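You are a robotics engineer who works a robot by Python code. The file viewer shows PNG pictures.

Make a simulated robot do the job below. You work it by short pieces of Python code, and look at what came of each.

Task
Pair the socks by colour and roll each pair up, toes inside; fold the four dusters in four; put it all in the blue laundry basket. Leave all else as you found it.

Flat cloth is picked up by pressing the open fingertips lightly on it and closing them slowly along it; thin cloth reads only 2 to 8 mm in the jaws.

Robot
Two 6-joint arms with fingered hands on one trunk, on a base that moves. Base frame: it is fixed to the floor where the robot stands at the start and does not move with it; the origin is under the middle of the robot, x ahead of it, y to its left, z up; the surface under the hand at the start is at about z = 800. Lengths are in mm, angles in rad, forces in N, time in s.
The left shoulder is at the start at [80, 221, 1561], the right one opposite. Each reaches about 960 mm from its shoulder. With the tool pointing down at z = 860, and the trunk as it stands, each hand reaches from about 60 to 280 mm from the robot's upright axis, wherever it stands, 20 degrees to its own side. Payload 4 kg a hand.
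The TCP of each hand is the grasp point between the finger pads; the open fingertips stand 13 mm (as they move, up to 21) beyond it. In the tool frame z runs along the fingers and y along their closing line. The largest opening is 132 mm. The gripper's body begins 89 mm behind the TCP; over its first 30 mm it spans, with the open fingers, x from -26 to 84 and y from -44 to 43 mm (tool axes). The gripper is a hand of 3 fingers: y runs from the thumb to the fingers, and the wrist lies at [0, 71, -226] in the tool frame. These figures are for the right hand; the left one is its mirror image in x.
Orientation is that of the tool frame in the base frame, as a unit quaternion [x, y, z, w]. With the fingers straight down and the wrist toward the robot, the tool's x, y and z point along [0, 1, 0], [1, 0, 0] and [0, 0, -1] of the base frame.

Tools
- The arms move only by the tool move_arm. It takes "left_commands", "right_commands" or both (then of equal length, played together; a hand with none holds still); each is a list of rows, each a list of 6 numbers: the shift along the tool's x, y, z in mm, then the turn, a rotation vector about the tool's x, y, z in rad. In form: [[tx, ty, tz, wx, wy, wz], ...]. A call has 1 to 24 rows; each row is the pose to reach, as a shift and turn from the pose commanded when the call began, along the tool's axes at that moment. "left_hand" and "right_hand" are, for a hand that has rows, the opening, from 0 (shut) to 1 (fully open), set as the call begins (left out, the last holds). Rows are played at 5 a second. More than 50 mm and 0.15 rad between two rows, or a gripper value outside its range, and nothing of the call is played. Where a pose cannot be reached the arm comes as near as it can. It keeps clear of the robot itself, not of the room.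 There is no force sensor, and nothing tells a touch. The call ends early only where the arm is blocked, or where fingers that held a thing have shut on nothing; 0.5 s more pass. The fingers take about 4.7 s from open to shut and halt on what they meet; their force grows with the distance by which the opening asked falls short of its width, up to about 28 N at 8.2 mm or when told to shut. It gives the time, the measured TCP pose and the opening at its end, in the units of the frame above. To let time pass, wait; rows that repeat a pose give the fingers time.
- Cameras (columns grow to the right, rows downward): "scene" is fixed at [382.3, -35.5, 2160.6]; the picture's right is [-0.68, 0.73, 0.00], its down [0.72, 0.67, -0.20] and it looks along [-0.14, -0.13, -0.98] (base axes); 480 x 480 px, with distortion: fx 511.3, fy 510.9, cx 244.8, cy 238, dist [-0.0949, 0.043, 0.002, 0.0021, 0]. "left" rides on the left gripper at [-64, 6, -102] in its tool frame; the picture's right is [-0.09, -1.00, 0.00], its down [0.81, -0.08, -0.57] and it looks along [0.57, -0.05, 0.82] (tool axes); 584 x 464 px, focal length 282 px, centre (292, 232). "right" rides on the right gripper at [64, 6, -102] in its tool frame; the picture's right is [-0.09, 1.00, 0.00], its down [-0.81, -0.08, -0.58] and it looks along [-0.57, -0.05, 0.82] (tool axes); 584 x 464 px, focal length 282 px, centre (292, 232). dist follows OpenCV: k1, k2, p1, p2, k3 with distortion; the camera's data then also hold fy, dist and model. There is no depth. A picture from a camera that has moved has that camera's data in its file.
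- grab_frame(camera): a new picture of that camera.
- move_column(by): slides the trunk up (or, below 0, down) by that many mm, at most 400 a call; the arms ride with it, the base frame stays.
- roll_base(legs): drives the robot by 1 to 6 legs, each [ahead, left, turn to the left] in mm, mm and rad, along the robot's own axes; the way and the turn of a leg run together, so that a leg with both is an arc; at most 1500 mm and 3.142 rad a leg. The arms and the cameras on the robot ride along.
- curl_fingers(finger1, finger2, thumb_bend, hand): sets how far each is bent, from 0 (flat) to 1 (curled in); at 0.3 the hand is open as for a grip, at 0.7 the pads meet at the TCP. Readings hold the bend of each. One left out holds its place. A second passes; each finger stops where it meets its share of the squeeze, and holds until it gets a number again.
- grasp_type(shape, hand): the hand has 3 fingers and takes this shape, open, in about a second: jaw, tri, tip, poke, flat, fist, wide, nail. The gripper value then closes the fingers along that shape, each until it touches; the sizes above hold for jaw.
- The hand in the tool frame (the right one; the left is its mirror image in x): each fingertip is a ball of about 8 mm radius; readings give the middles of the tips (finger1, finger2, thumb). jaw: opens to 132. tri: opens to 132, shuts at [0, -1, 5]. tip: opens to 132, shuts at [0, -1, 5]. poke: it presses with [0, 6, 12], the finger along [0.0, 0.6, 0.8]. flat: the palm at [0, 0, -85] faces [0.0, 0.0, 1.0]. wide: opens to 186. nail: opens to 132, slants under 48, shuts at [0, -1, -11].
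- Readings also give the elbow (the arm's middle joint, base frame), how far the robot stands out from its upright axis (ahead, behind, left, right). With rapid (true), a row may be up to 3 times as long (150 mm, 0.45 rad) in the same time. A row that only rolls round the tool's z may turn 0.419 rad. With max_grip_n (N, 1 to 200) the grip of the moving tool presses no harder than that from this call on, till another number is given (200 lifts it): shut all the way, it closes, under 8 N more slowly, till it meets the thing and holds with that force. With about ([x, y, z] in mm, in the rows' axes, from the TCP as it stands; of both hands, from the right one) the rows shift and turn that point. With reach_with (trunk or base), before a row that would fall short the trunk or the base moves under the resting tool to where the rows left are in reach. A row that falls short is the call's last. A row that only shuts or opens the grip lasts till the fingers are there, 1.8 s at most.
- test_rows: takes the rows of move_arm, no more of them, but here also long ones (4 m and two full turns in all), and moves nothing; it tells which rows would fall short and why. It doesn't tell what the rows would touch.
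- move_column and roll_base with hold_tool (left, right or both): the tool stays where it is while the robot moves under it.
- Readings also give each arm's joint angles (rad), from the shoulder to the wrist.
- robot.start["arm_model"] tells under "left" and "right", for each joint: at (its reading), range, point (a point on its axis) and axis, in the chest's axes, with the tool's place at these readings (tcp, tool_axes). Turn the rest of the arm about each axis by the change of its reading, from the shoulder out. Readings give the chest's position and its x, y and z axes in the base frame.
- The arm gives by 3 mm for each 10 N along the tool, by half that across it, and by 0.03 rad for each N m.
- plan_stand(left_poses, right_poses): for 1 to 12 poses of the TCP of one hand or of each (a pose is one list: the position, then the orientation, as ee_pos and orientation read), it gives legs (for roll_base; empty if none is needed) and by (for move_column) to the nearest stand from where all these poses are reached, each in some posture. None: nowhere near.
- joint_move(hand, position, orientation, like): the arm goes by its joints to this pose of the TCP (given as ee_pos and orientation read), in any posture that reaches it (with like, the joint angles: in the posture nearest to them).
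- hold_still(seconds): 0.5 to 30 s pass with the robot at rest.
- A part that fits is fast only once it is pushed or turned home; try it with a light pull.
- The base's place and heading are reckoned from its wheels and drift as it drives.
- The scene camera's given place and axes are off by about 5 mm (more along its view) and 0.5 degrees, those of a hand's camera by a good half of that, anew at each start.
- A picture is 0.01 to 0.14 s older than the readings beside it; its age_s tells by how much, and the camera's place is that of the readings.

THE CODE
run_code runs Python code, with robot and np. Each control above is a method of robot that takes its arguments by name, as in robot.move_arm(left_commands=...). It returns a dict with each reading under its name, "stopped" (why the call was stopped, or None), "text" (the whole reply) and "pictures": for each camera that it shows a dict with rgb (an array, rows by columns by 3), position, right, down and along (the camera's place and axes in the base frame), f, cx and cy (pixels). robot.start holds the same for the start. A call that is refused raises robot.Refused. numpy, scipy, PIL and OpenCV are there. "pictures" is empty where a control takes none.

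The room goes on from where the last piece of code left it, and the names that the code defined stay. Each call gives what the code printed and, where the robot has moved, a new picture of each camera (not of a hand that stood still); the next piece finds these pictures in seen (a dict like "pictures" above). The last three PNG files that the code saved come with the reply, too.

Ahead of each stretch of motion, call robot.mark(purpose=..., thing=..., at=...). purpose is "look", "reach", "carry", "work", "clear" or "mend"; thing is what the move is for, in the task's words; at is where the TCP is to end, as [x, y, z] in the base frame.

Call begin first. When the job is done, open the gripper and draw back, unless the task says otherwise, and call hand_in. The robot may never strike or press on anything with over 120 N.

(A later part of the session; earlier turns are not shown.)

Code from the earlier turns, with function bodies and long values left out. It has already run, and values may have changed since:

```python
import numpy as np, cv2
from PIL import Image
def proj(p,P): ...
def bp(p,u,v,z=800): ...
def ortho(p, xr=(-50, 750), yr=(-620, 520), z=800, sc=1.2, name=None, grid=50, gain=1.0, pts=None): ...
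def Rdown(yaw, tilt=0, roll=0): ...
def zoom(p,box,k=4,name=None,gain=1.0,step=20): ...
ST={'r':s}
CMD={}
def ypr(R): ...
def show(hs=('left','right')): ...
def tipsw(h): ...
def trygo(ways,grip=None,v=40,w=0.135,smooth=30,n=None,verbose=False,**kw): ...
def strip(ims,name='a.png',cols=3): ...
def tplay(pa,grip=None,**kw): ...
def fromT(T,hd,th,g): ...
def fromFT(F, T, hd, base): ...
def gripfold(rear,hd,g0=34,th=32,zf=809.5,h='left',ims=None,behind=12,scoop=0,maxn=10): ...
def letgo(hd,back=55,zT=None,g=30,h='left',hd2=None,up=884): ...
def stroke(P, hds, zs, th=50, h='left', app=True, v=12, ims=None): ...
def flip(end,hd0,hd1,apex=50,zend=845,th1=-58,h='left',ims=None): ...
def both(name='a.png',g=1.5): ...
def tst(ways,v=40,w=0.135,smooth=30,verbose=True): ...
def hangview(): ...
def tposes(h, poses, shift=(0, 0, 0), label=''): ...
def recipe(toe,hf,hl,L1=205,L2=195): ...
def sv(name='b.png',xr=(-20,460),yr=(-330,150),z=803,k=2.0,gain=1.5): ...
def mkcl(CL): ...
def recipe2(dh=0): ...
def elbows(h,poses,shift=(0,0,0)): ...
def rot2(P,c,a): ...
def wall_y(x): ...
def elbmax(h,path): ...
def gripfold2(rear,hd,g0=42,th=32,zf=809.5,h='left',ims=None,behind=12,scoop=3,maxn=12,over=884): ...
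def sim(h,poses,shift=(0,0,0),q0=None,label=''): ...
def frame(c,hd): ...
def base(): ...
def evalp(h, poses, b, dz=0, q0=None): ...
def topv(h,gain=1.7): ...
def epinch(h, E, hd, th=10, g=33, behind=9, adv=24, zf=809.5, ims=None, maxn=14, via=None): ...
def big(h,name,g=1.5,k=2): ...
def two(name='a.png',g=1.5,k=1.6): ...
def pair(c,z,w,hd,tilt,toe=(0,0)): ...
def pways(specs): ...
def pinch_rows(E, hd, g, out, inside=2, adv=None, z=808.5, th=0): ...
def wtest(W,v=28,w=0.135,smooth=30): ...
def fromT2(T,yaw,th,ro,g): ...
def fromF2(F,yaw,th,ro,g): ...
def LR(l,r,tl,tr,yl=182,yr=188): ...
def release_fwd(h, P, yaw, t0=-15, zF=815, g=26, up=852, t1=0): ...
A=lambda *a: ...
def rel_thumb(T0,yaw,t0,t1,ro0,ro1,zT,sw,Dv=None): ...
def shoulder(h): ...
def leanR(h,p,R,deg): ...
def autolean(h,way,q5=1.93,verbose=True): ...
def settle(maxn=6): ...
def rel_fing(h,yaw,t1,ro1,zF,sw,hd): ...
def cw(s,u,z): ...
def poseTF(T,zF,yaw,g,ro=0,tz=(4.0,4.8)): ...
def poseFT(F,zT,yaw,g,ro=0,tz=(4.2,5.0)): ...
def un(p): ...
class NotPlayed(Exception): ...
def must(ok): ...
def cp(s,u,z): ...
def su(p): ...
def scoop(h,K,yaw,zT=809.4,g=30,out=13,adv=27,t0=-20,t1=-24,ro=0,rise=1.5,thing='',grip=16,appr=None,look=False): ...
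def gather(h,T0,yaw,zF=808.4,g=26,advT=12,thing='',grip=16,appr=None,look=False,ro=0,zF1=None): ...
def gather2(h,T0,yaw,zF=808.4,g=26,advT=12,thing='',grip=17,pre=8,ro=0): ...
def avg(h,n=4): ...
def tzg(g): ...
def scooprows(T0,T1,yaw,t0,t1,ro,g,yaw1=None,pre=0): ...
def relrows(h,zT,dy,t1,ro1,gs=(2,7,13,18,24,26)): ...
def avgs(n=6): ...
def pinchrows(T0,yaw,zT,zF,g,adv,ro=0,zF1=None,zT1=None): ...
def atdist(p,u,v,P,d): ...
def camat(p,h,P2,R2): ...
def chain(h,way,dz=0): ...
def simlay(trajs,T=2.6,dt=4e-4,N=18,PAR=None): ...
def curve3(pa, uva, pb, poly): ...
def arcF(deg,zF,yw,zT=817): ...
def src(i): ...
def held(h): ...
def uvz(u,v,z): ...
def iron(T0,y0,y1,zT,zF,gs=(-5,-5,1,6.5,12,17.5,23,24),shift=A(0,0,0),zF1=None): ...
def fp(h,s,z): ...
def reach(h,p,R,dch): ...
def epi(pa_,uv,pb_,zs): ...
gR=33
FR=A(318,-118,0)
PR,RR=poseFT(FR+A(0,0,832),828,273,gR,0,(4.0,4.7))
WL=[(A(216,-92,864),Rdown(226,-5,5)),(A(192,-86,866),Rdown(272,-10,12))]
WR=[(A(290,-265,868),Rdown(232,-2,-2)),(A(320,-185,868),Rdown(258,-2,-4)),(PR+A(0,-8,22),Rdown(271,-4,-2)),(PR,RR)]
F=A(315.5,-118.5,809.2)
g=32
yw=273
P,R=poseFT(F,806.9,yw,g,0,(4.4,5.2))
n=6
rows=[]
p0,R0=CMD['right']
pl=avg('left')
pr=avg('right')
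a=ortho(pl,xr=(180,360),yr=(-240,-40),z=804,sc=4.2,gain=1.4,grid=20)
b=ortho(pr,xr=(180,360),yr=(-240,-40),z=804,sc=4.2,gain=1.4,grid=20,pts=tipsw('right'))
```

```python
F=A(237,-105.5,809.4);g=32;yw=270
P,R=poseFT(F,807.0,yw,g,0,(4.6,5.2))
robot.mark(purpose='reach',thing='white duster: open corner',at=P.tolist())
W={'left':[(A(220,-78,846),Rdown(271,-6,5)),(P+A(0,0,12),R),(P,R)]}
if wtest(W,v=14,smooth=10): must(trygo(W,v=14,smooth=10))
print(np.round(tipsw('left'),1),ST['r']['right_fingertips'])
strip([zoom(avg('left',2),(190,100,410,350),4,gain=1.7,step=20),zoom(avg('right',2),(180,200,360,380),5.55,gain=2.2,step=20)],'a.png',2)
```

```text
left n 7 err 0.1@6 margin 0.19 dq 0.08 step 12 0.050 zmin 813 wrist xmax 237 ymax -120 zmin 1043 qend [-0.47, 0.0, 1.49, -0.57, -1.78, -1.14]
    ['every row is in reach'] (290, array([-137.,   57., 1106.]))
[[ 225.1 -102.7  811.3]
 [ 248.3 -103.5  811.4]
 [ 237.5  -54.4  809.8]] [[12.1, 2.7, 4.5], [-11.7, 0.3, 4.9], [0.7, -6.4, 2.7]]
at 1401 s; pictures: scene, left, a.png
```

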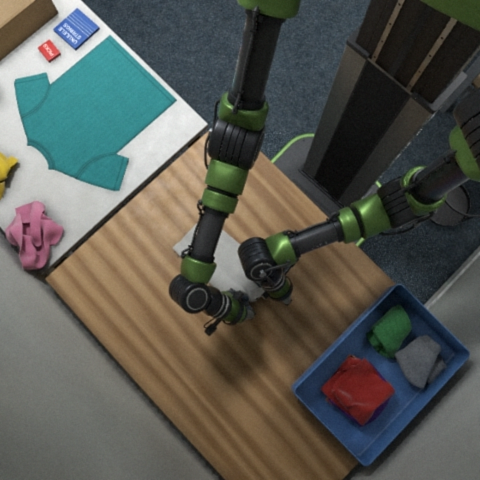

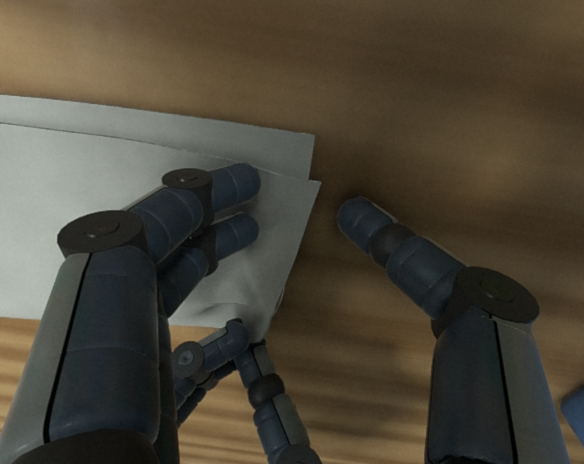

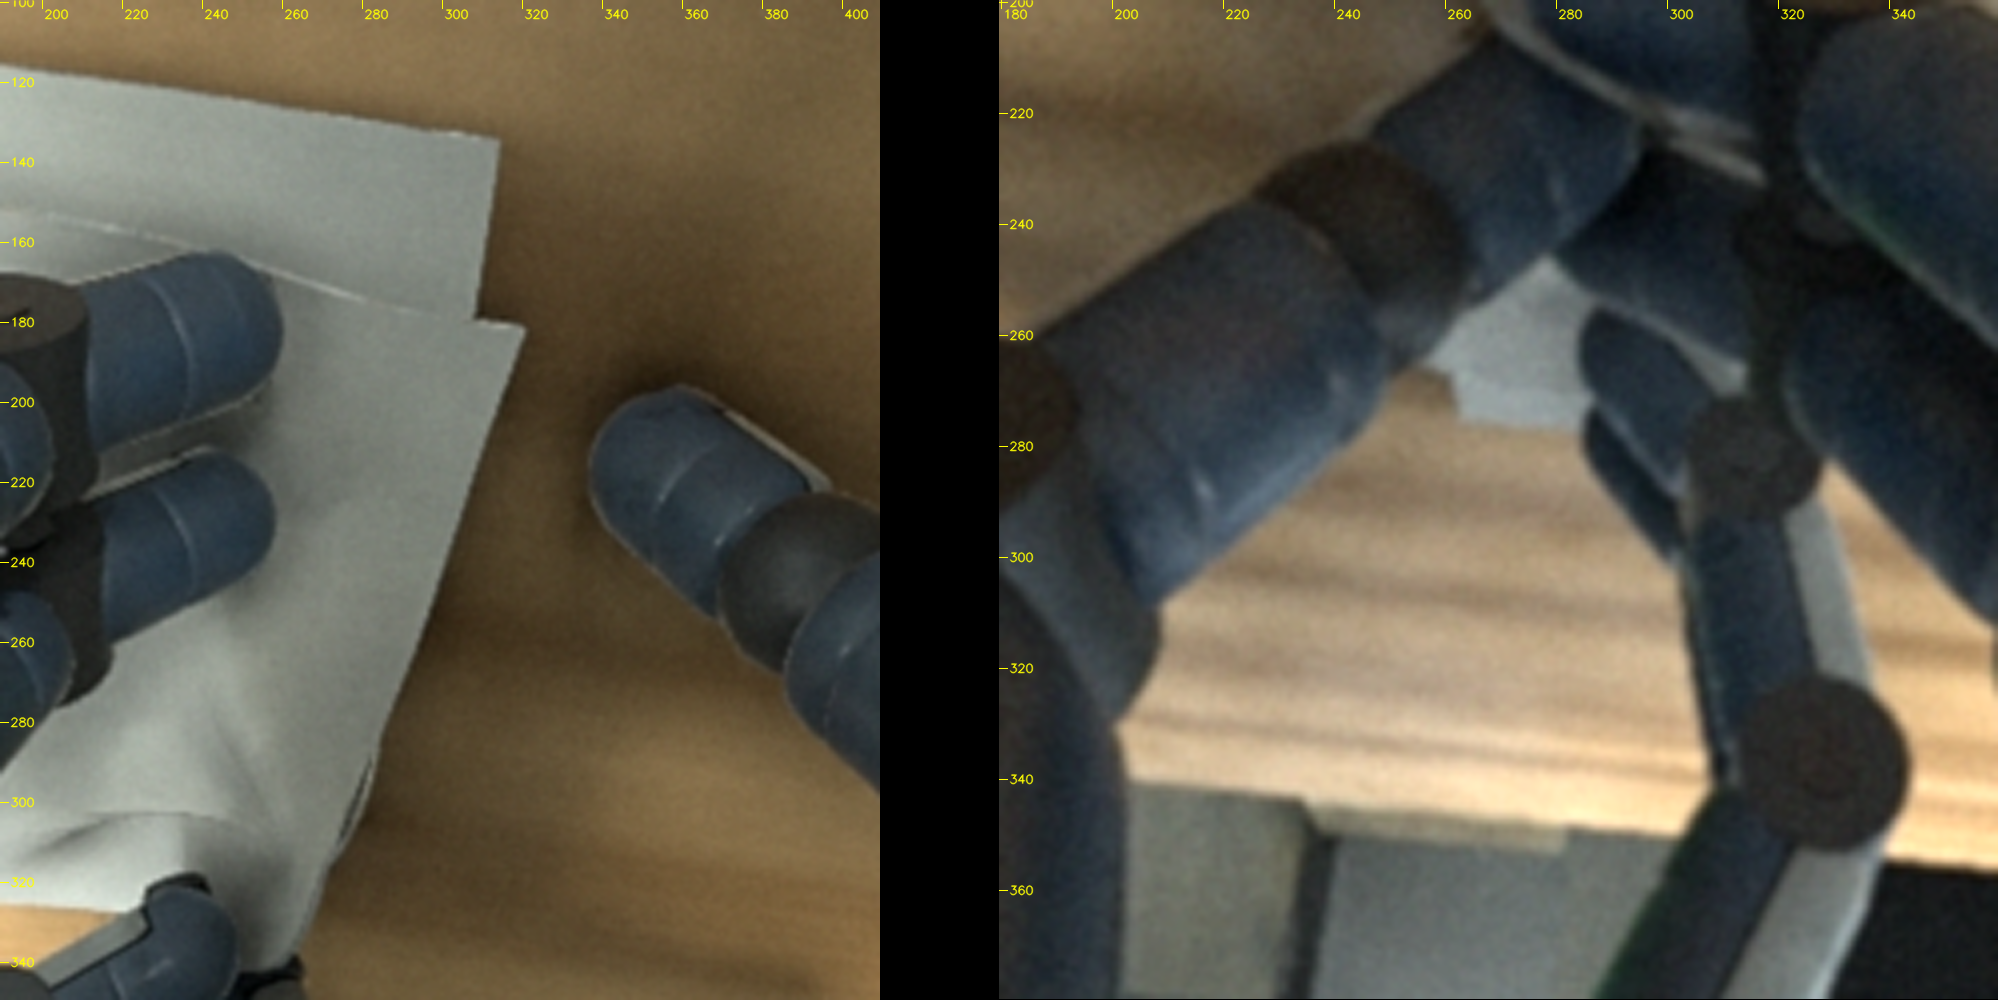

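```python
n=6;rows=[]
for i in range(n+2):
    gg=max(-1,g-5.6*(i+1));k=min(1,(i+1)/n)
    Fi=F+A(0,0.0*k,0.3+1.6*k*k);rows.append(poseFT(Fi,806.0+2.0*k**3,yw,gg,0,(4.4,5.0)))
robot.mark(purpose='work',thing='white duster: pinch the open corner',at=rows[-1][0].tolist())
must(tplay({'left':rows},{'left':0},max_grip_n=18))
print(np.round(tipsw('left'),1),ST['r']['left_fingertips']);i0=zoom(avg('left'),(190,100,410,350),4,gain=1.9,step=20)
p0,R0=CMD['left']
must(trygo({'left':[(p0+A(0,0,12),Rdown(270,-18,3)),(p0+A(0,1,25),Rdown(271,-17,8))]},v=10,smooth=8))
show();print(held('left'),held('right'))
i1=zoom(avg('left'),(190,100,410,350),4,gain=1.9,step=20);i2=zoom(avg('right'),(180,150,380,400),4,gain=2.2,step=20)
strip([i0,i1,i2],'a.png',3)
```

```text
[[225.5 -96.9 811. ]
 [250.  -97.2 811.4]
 [237.2 -83.5 810.5]] [[-12.2, 1.6, 5.6], [12.3, 1.8, 5.3], [-0.6, -11.6, 2.9]]
t 1404.8 stopped None chest [-176.3, -188.3, 1481.0]
left [236.9 -94.4 838.4] [-89.5 -16.9   8.2] cmd [237.  -96.  839.3] gap 0.0 q [-0.4, -0.14, 1.73, -0.42, -1.65, -1.11] tips [[-12.6, -2.6, 4.3], [12.4, 0.4, 4.9], [-0.6, -9.3, 3.5]]
right [ 315.7 -103.2  832.4] [-85.8   7.  -17. ] cmd [ 315.1 -103.5  831.3] gap 0.0 q [-0.42, 0.51, 0.78, 0.89, -1.35, 1.77] tips [[12.1, 2.7, 4.5], [-11.4, 0.7, 5.5], [0.7, -6.4, 2.7]]
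8.200000000000001 8.100000000000001
at 1405 s; pictures: scene, left
```

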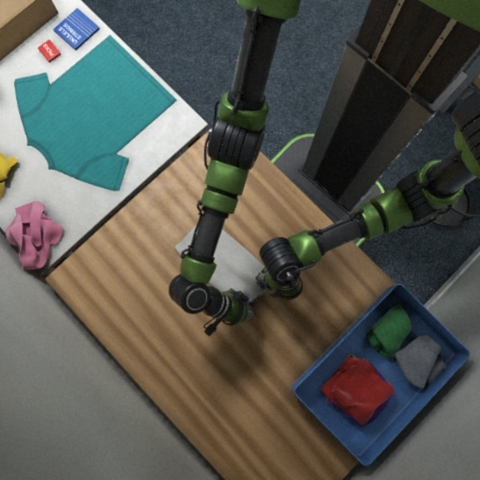

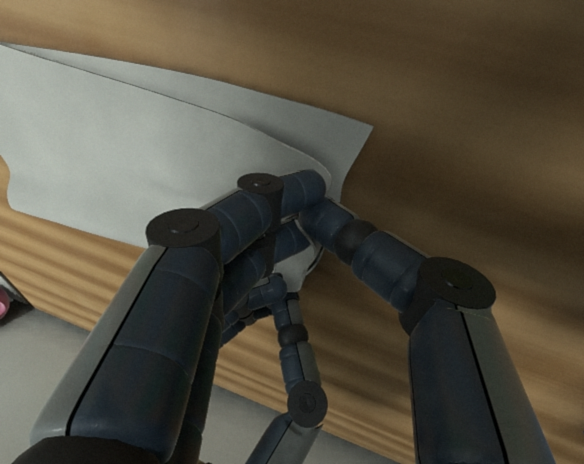

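View /workdir/runs/start0/a.png

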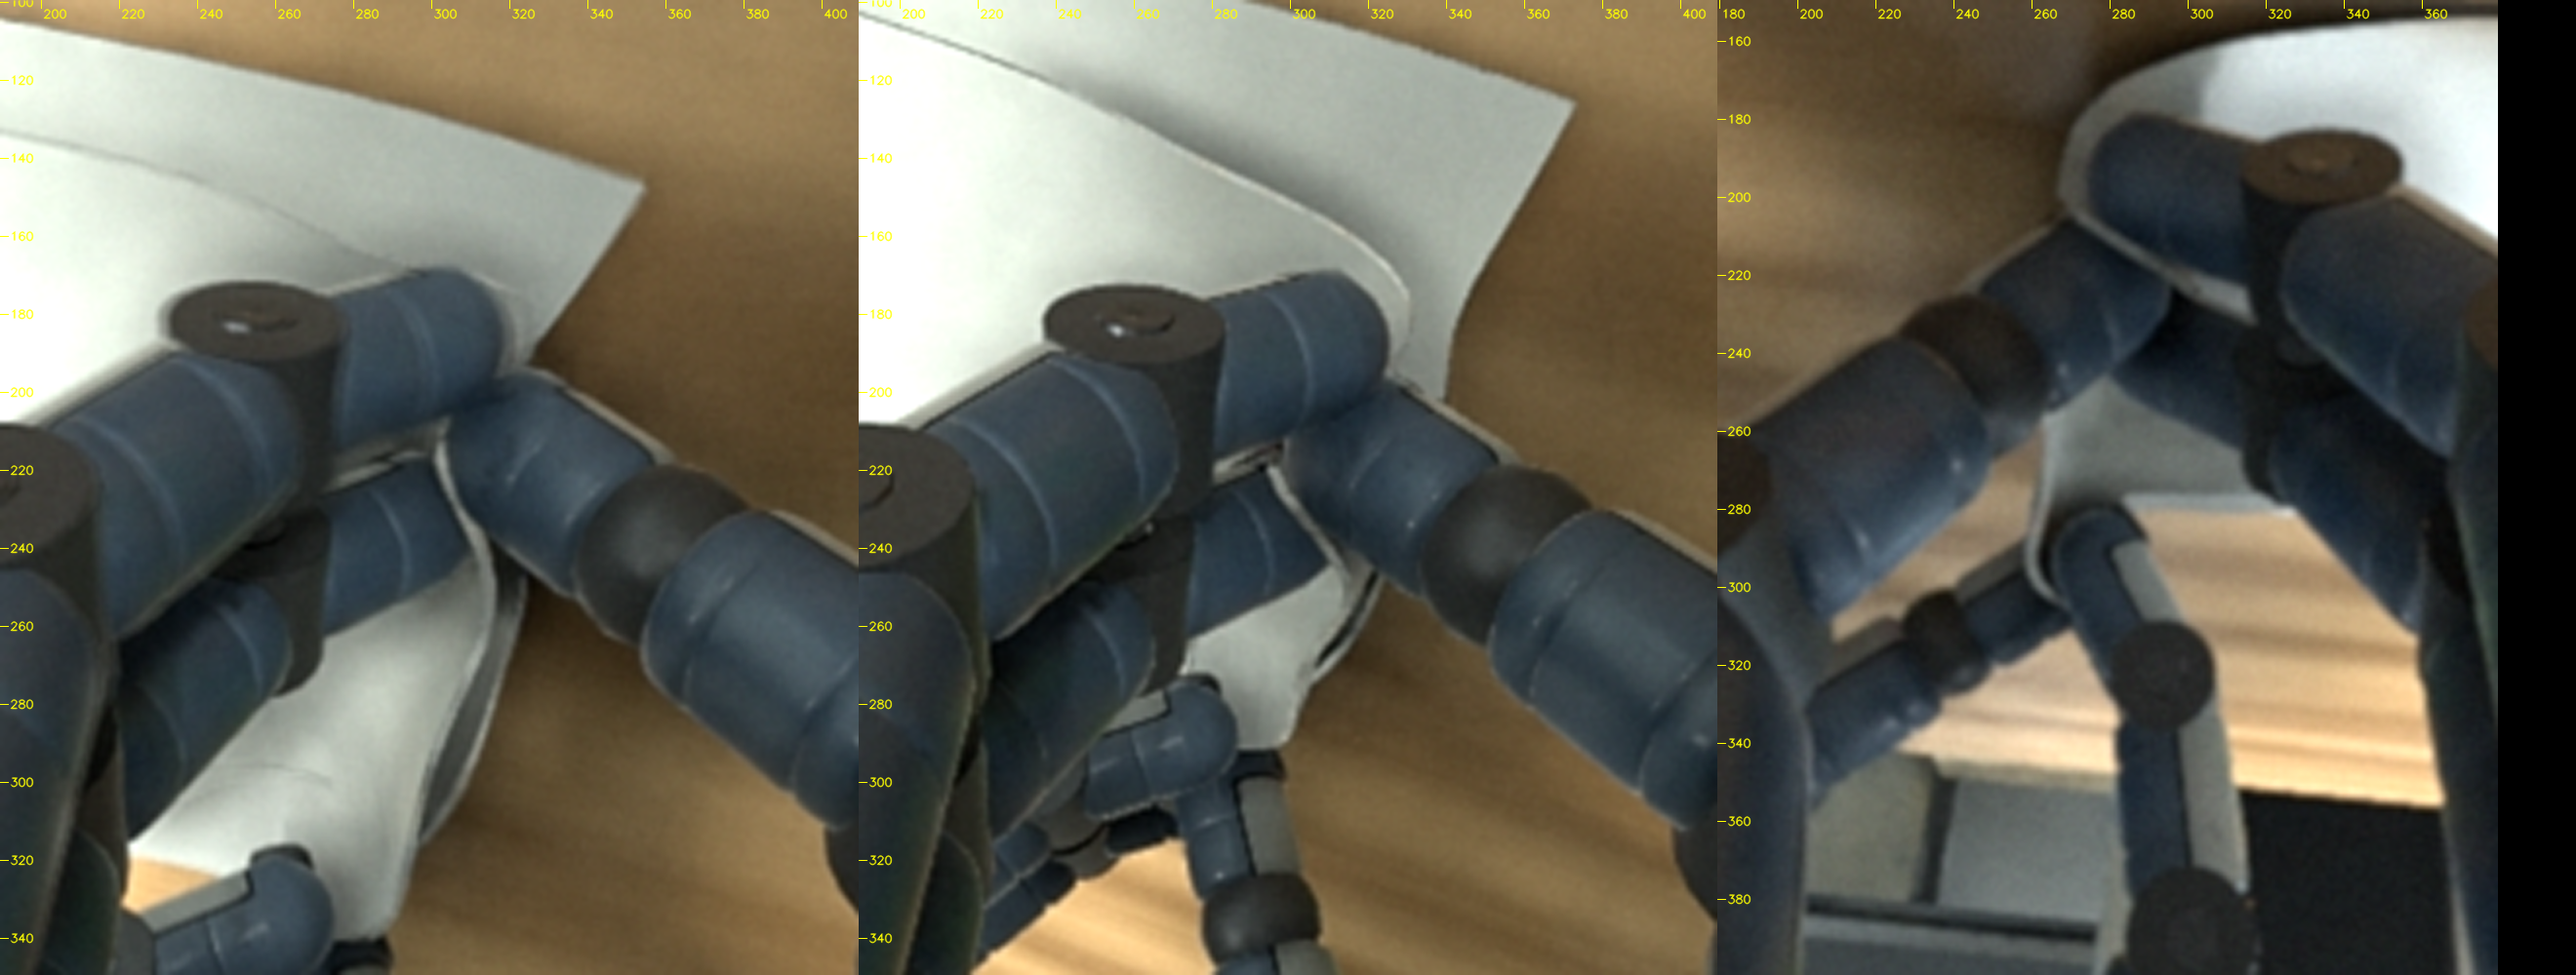

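```python
pl=avg('left',6);pr=avg('right',6)
print([np.round(bp(pl,373,126,z)) for z in (802,808,814,820)])
for uv in [(345,170),(340,200),(323,245),(315,262),(305,274)]: print(uv,[np.round(bp(pl,*uv,z)).tolist() for z in (803,812,820,828)])
strip([zoom(pl,(270,110,390,300),5.2,gain=2.0,step=10),zoom(pr,(220,230,340,330),9.8,gain=2.6,step=10)],'s.png',2)
print(np.round(proj(pr,bp(pl,373,126,802))),np.round(proj(pr,bp(pl,373,126,814))))
```

```text
[array([205., -72., 802.]), array([202., -72., 808.]), array([200., -72., 814.]), array([198., -73., 820.])]
(345, 170) [[228.0, -79.0, 803.0], [223.0, -79.0, 812.0], [218.0, -78.0, 820.0], [214.0, -78.0, 828.0]]
(340, 200) [[246.0, -78.0, 803.0], [239.0, -77.0, 812.0], [234.0, -77.0, 820.0], [228.0, -77.0, 828.0]]
(323, 245) [[281.0, -81.0, 803.0], [273.0, -80.0, 812.0], [265.0, -80.0, 820.0], [257.0, -79.0, 828.0]]
(315, 262) [[299.0, -83.0, 803.0], [289.0, -82.0, 812.0], [280.0, -82.0, 820.0], [271.0, -81.0, 828.0]]
(305, 274) [[314.0, -88.0, 803.0], [303.0, -87.0, 812.0], [293.0, -86.0, 820.0], [283.0, -85.0, 828.0]]
[258. 275.] [256. 291.]
at 1405 s; pictures: none, as the robot has not moved
```

View /workdir/runs/start0/s.png

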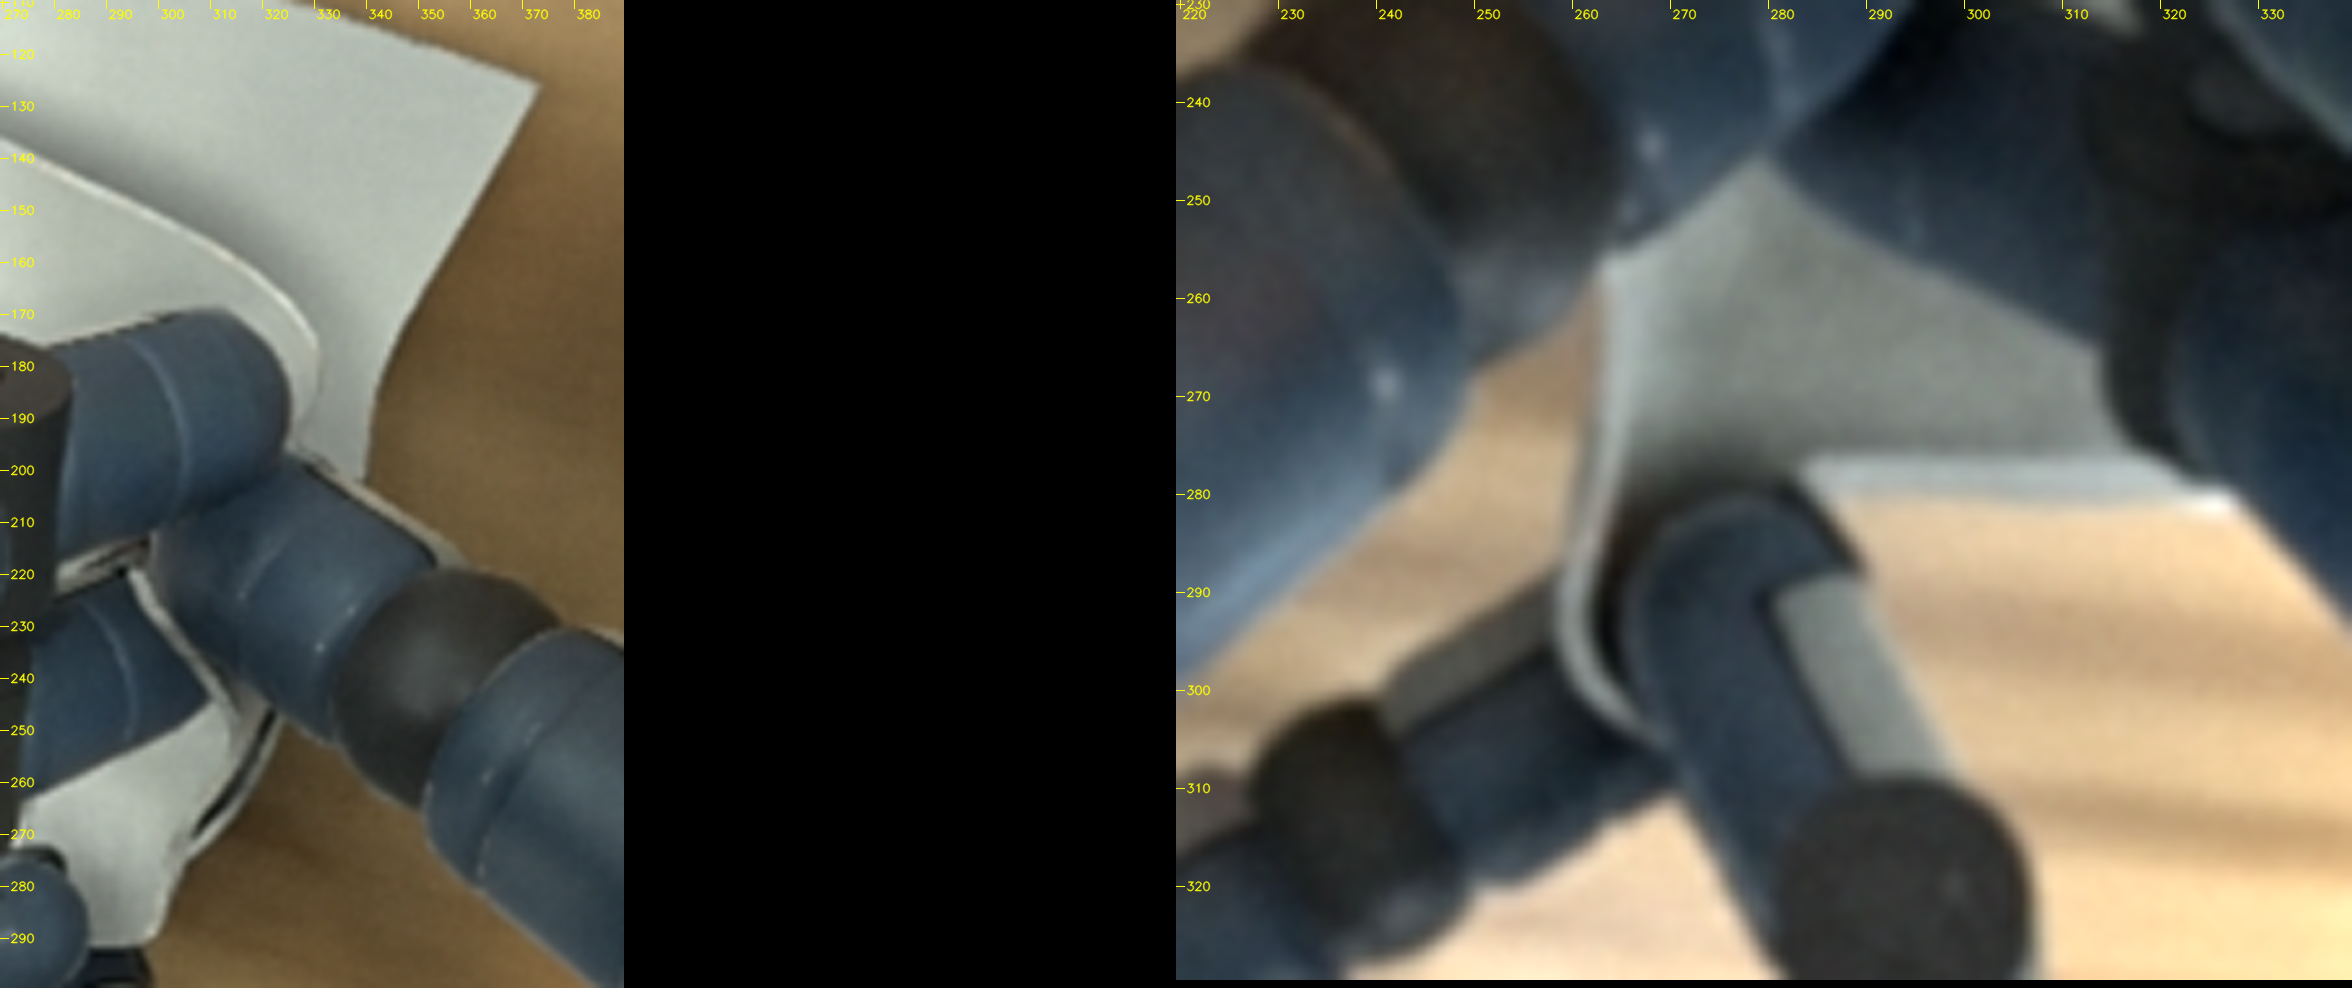

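```python
robot.mark(purpose='mend',thing='white duster: take both layers of the open corner',at=[246,-76,822])
T0=tipsw('left')[2]
gs=(2,7,13,18,24,29,35,36)
rl=[]
for i,g_ in enumerate(gs):
    k=min(1,(i+1)/7)
    T=A(237+8*k,T0[1]+(-52-T0[1])*min(1,k*1.15),T0[2]+(809.5-T0[2])*k**2.5)
    rl.append(fromT2(T,271,-17-6*k,8+3*k,g_))
pr0,Rr0=CMD['right']
rr=[(pr0+A(0,-6,22)*min(1,(i+1)/6),Rdown(274,7+2*min(1,(i+1)/6),-17)) for i in range(len(gs))]
must(tplay({'left':rl,'right':rr},{'left':36/132}))
show();print(np.round(tipsw('left'),1),held('right'))
pl=avg('left',4);pr=avg('right',4)
strip([zoom(pl,(200,100,420,380),3.6,gain=1.9,step=20),zoom(pr,(180,150,380,360),4.8,gain=2.3,step=20)],'a.png',2)
```

```text
t 1406.7 stopped None chest [-176.7, -188.1, 1481.1]
left [244.6 -72.4 824.4] [-89.2 -22.9  11.2] cmd [244.6 -75.3 823.7] gap 36.8 q [-0.27, -0.19, 1.72, -0.34, -1.48, -1.16] tips [[-12.2, 25.2, 4.8], [12.0, 26.0, 5.4], [-0.2, -25.6, 3.7]]
right [ 315.5 -108.8  854.6] [-85.8   9.1 -16.8] cmd [ 315.1 -109.5  853.3] gap 0.0 q [-0.4, 0.46, 0.92, 0.91, -1.42, 1.81] tips [[12.1, 2.7, 4.5], [-11.4, 0.7, 5.5], [0.7, -6.4, 2.7]]
[[233.9 -98.5 827.7]
 [257.8 -97.3 831.8]
 [244.8 -50.2 811.1]] 8.100000000000001
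at 1407 s; pictures: scene, right, left, a.png
```

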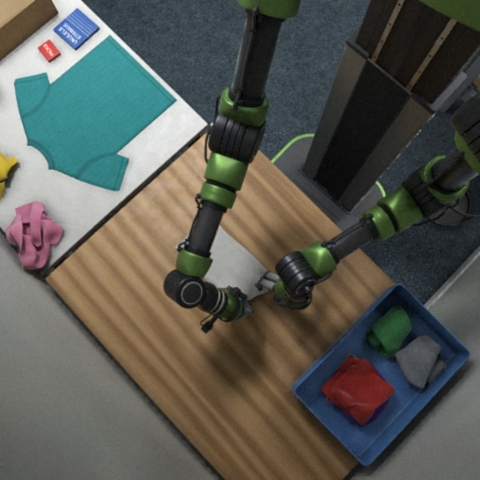

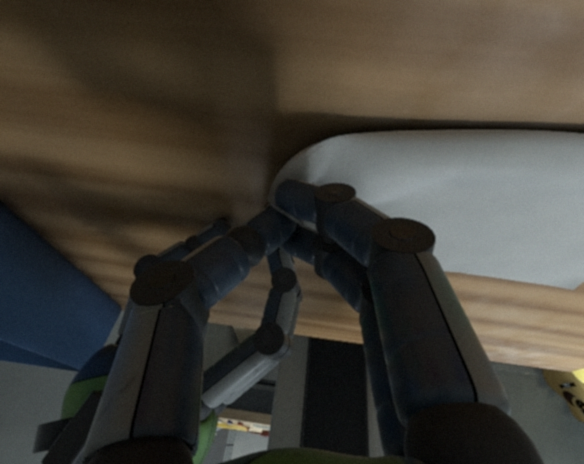

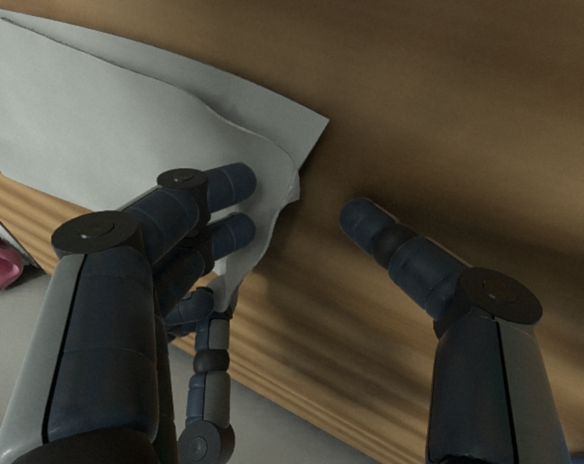

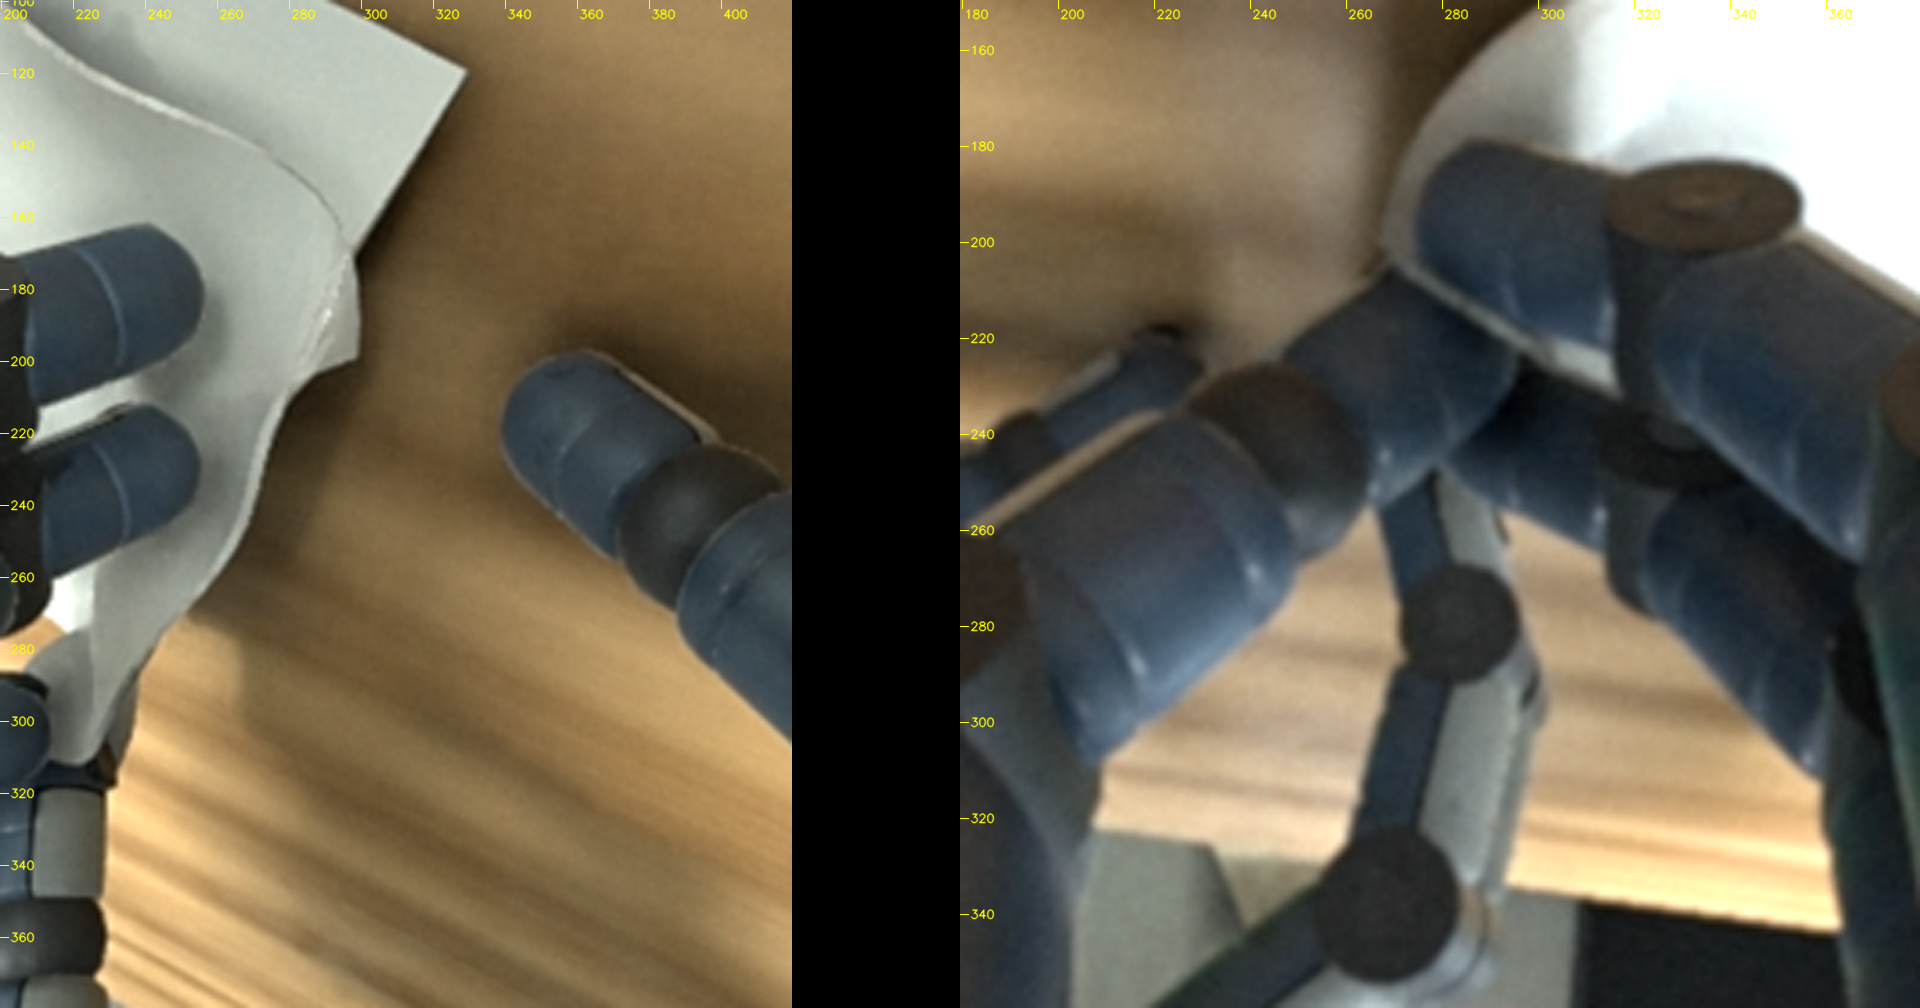

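```python
for uv in [(329,120),(314,145),(299,168),(299,199),(280,210),(268,245),(250,270)]: print(uv,[np.round(bp(pl,*uv,z)).tolist() for z in (802,808,815,822,830)])
S=avgs(8)
a=ortho(S,xr=(190,340),yr=(-160,-30),z=812,sc=6,grid=20,gain=1.8,pts=tipsw('left')+tipsw('right'))
b=ortho(pl,xr=(190,340),yr=(-160,-30),z=802,sc=6,grid=20,gain=2.0,pts=tipsw('left'))
strip([a,b],'s.png',2)
```

```text
(329, 120) [[209.0, -70.0, 802.0], [206.0, -69.0, 808.0], [203.0, -67.0, 815.0], [200.0, -66.0, 822.0], [196.0, -64.0, 830.0]]
(314, 145) [[221.0, -75.0, 802.0], [218.0, -73.0, 808.0], [214.0, -71.0, 815.0], [210.0, -69.0, 822.0], [205.0, -67.0, 830.0]]
(299, 168) [[234.0, -80.0, 802.0], [230.0, -78.0, 808.0], [225.0, -75.0, 815.0], [220.0, -73.0, 822.0], [215.0, -71.0, 830.0]]
(299, 199) [[252.0, -77.0, 802.0], [247.0, -76.0, 808.0], [241.0, -73.0, 815.0], [235.0, -71.0, 822.0], [228.0, -69.0, 830.0]]
(280, 210) [[264.0, -87.0, 802.0], [258.0, -85.0, 808.0], [251.0, -82.0, 815.0], [245.0, -79.0, 822.0], [237.0, -76.0, 830.0]]
(268, 245) [[297.0, -93.0, 802.0], [289.0, -90.0, 808.0], [280.0, -87.0, 815.0], [271.0, -84.0, 822.0], [261.0, -80.0, 830.0]]
(250, 270) [[332.0, -106.0, 802.0], [323.0, -103.0, 808.0], [311.0, -98.0, 815.0], [300.0, -94.0, 822.0], [287.0, -90.0, 830.0]]
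at 1407 s; pictures: s.png
```

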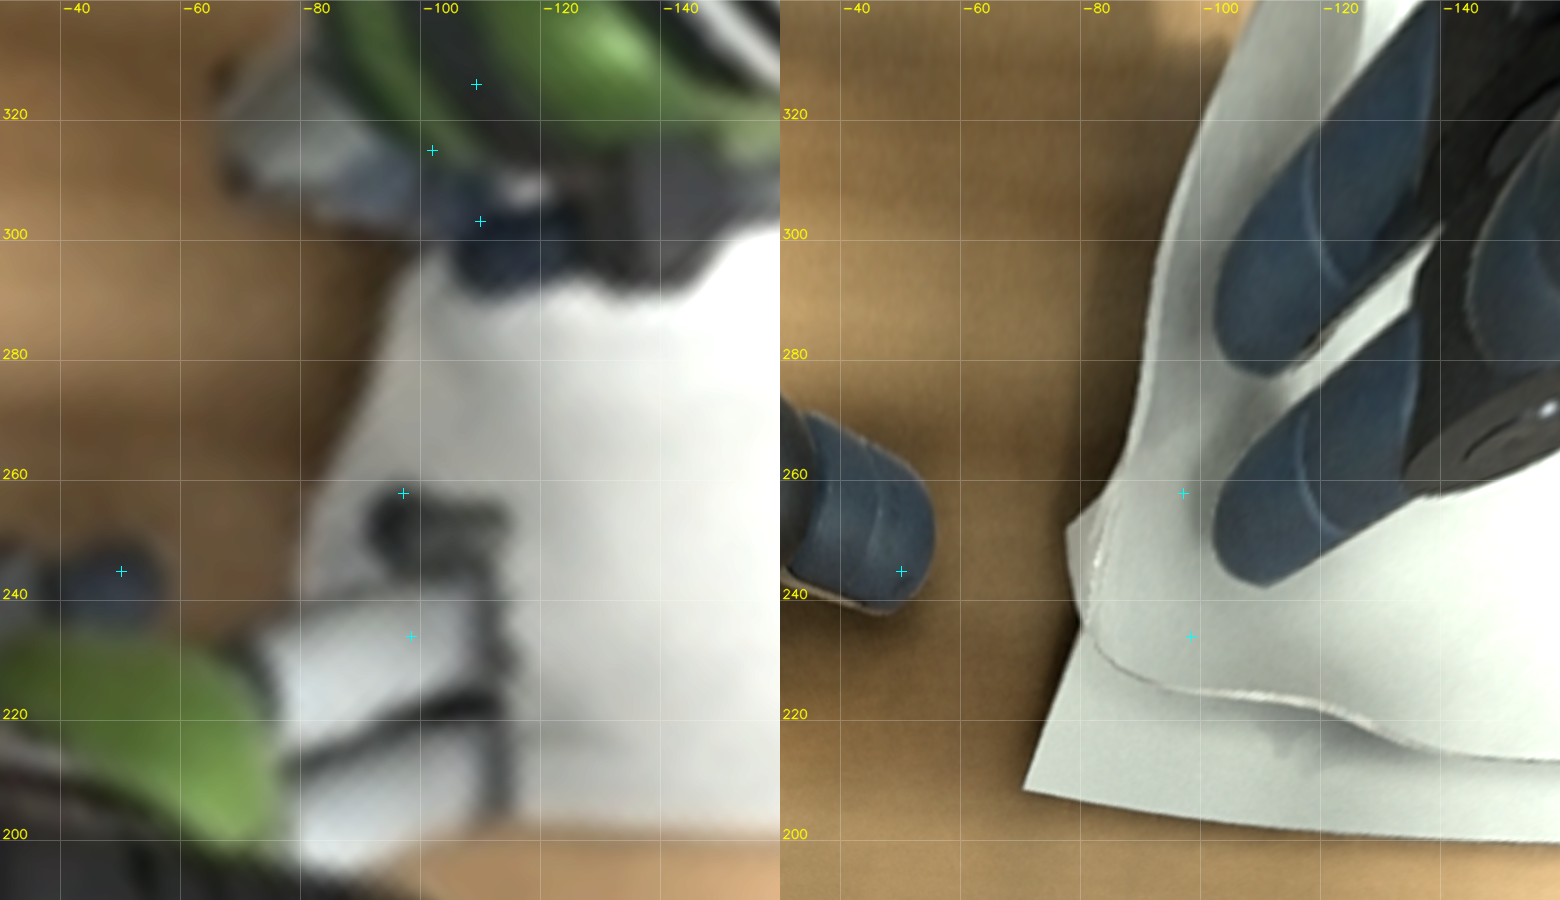

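```python
robot.mark(purpose='mend',thing='white duster: take both layers of the open corner',at=[241,-100,818])
pre=[fromT2(A(243,-58,808.2),271,-23,11,36),fromT2(A(242,-66,807.8),271,-23,11,36)]
must(tplay({'left':pre}))
rows=scooprows(A(242,-66,807.8),A(241,-95,809.2),271,-23,-21,11,36)
must(tplay({'left':rows},{'left':0},max_grip_n=18))
print(np.round(tipsw('left'),1),ST['r']['left_fingertips']);i0=zoom(avg('left'),(200,100,420,350),4,gain=1.9,step=20)
p0,R0=CMD['left']
must(trygo({'left':[(p0+A(0,0,14),Rdown(271,-20,11)),(p0+A(-1,-1,34),Rdown(271,-17,11))]},v=11,smooth=8))
show();print(held('left'),held('right'))
i1=zoom(avg('left'),(200,100,420,350),4,gain=1.9,step=20)
strip([i0,i1],'a.png',2)
```

```text
[[ 230.7 -110.5  812.7]
 [ 253.6 -106.   815.9]
 [ 241.2  -93.5  810.9]] [[-11.5, 9.3, 6.1], [11.9, 6.6, 6.2], [-0.1, -7.1, 3.9]]
t 1411.4 stopped None chest [-176.3, -188.3, 1481.0]
left [239.3 -99.8 848.6] [-89.3 -16.9  11.6] cmd [ 239.3 -101.6  849.6] gap 0.0 q [-0.43, -0.16, 1.78, -0.44, -1.64, -1.05] tips [[-12.1, 6.7, 5.6], [11.9, 6.6, 6.2], [0.0, -6.4, 4.8]]
right [ 315.7 -108.9  854.7] [-85.8   9.1 -16.9] cmd [ 315.1 -109.5  853.3] gap 0.0 q [-0.4, 0.46, 0.92, 0.91, -1.42, 1.81] tips [[12.1, 2.7, 4.5], [-11.4, 0.7, 5.5], [0.7, -6.4, 2.7]]
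13.05 8.100000000000001
at 1411 s; pictures: scene, left, a.png
```

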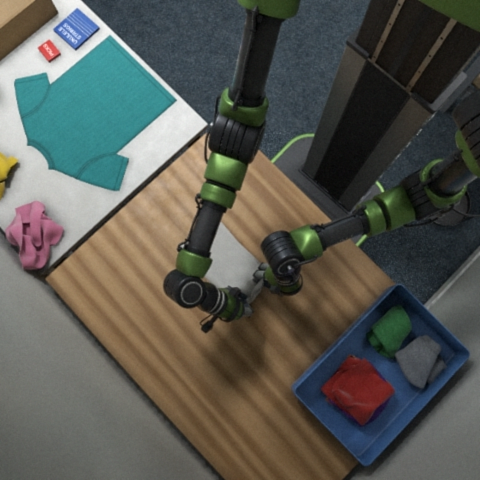

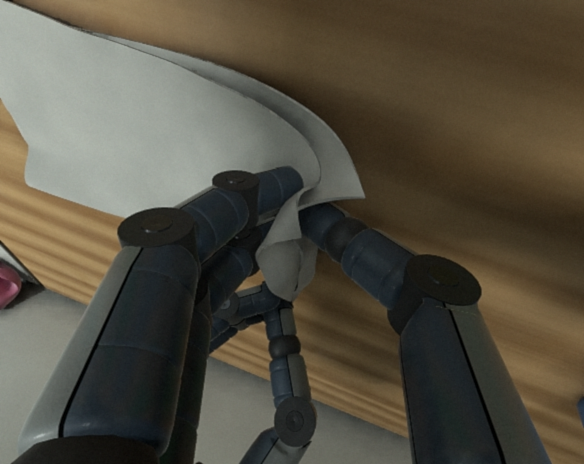

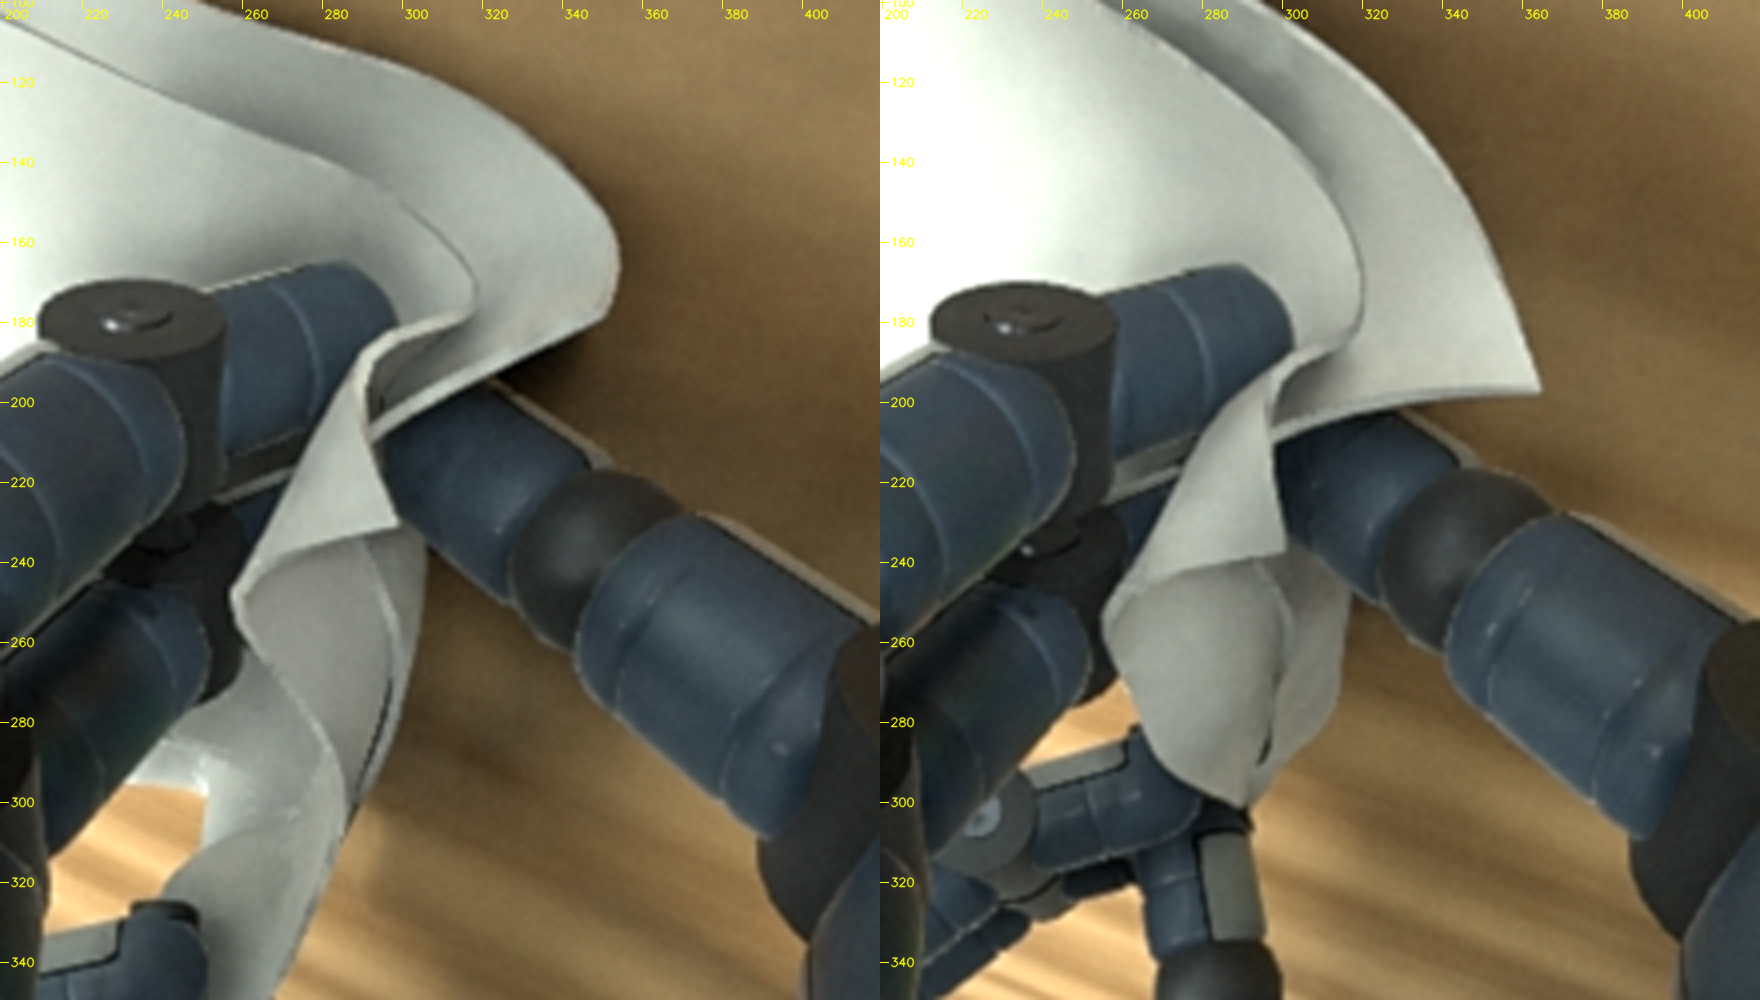

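```python
S=avgs(5);pl=avg('left',3);pr=avg('right',3)
a=ortho(S,xr=(170,370),yr=(-390,-150),z=804,sc=3.5,grid=20,gain=1.3)
b=ortho(pr,xr=(170,370),yr=(-390,-150),z=804,sc=3.5,grid=20,gain=1.6)
strip([a,b],'s.png',2);two('g.png',1.4,1.4)
```

```text
at 1411 s; pictures: s.png, g.png
```

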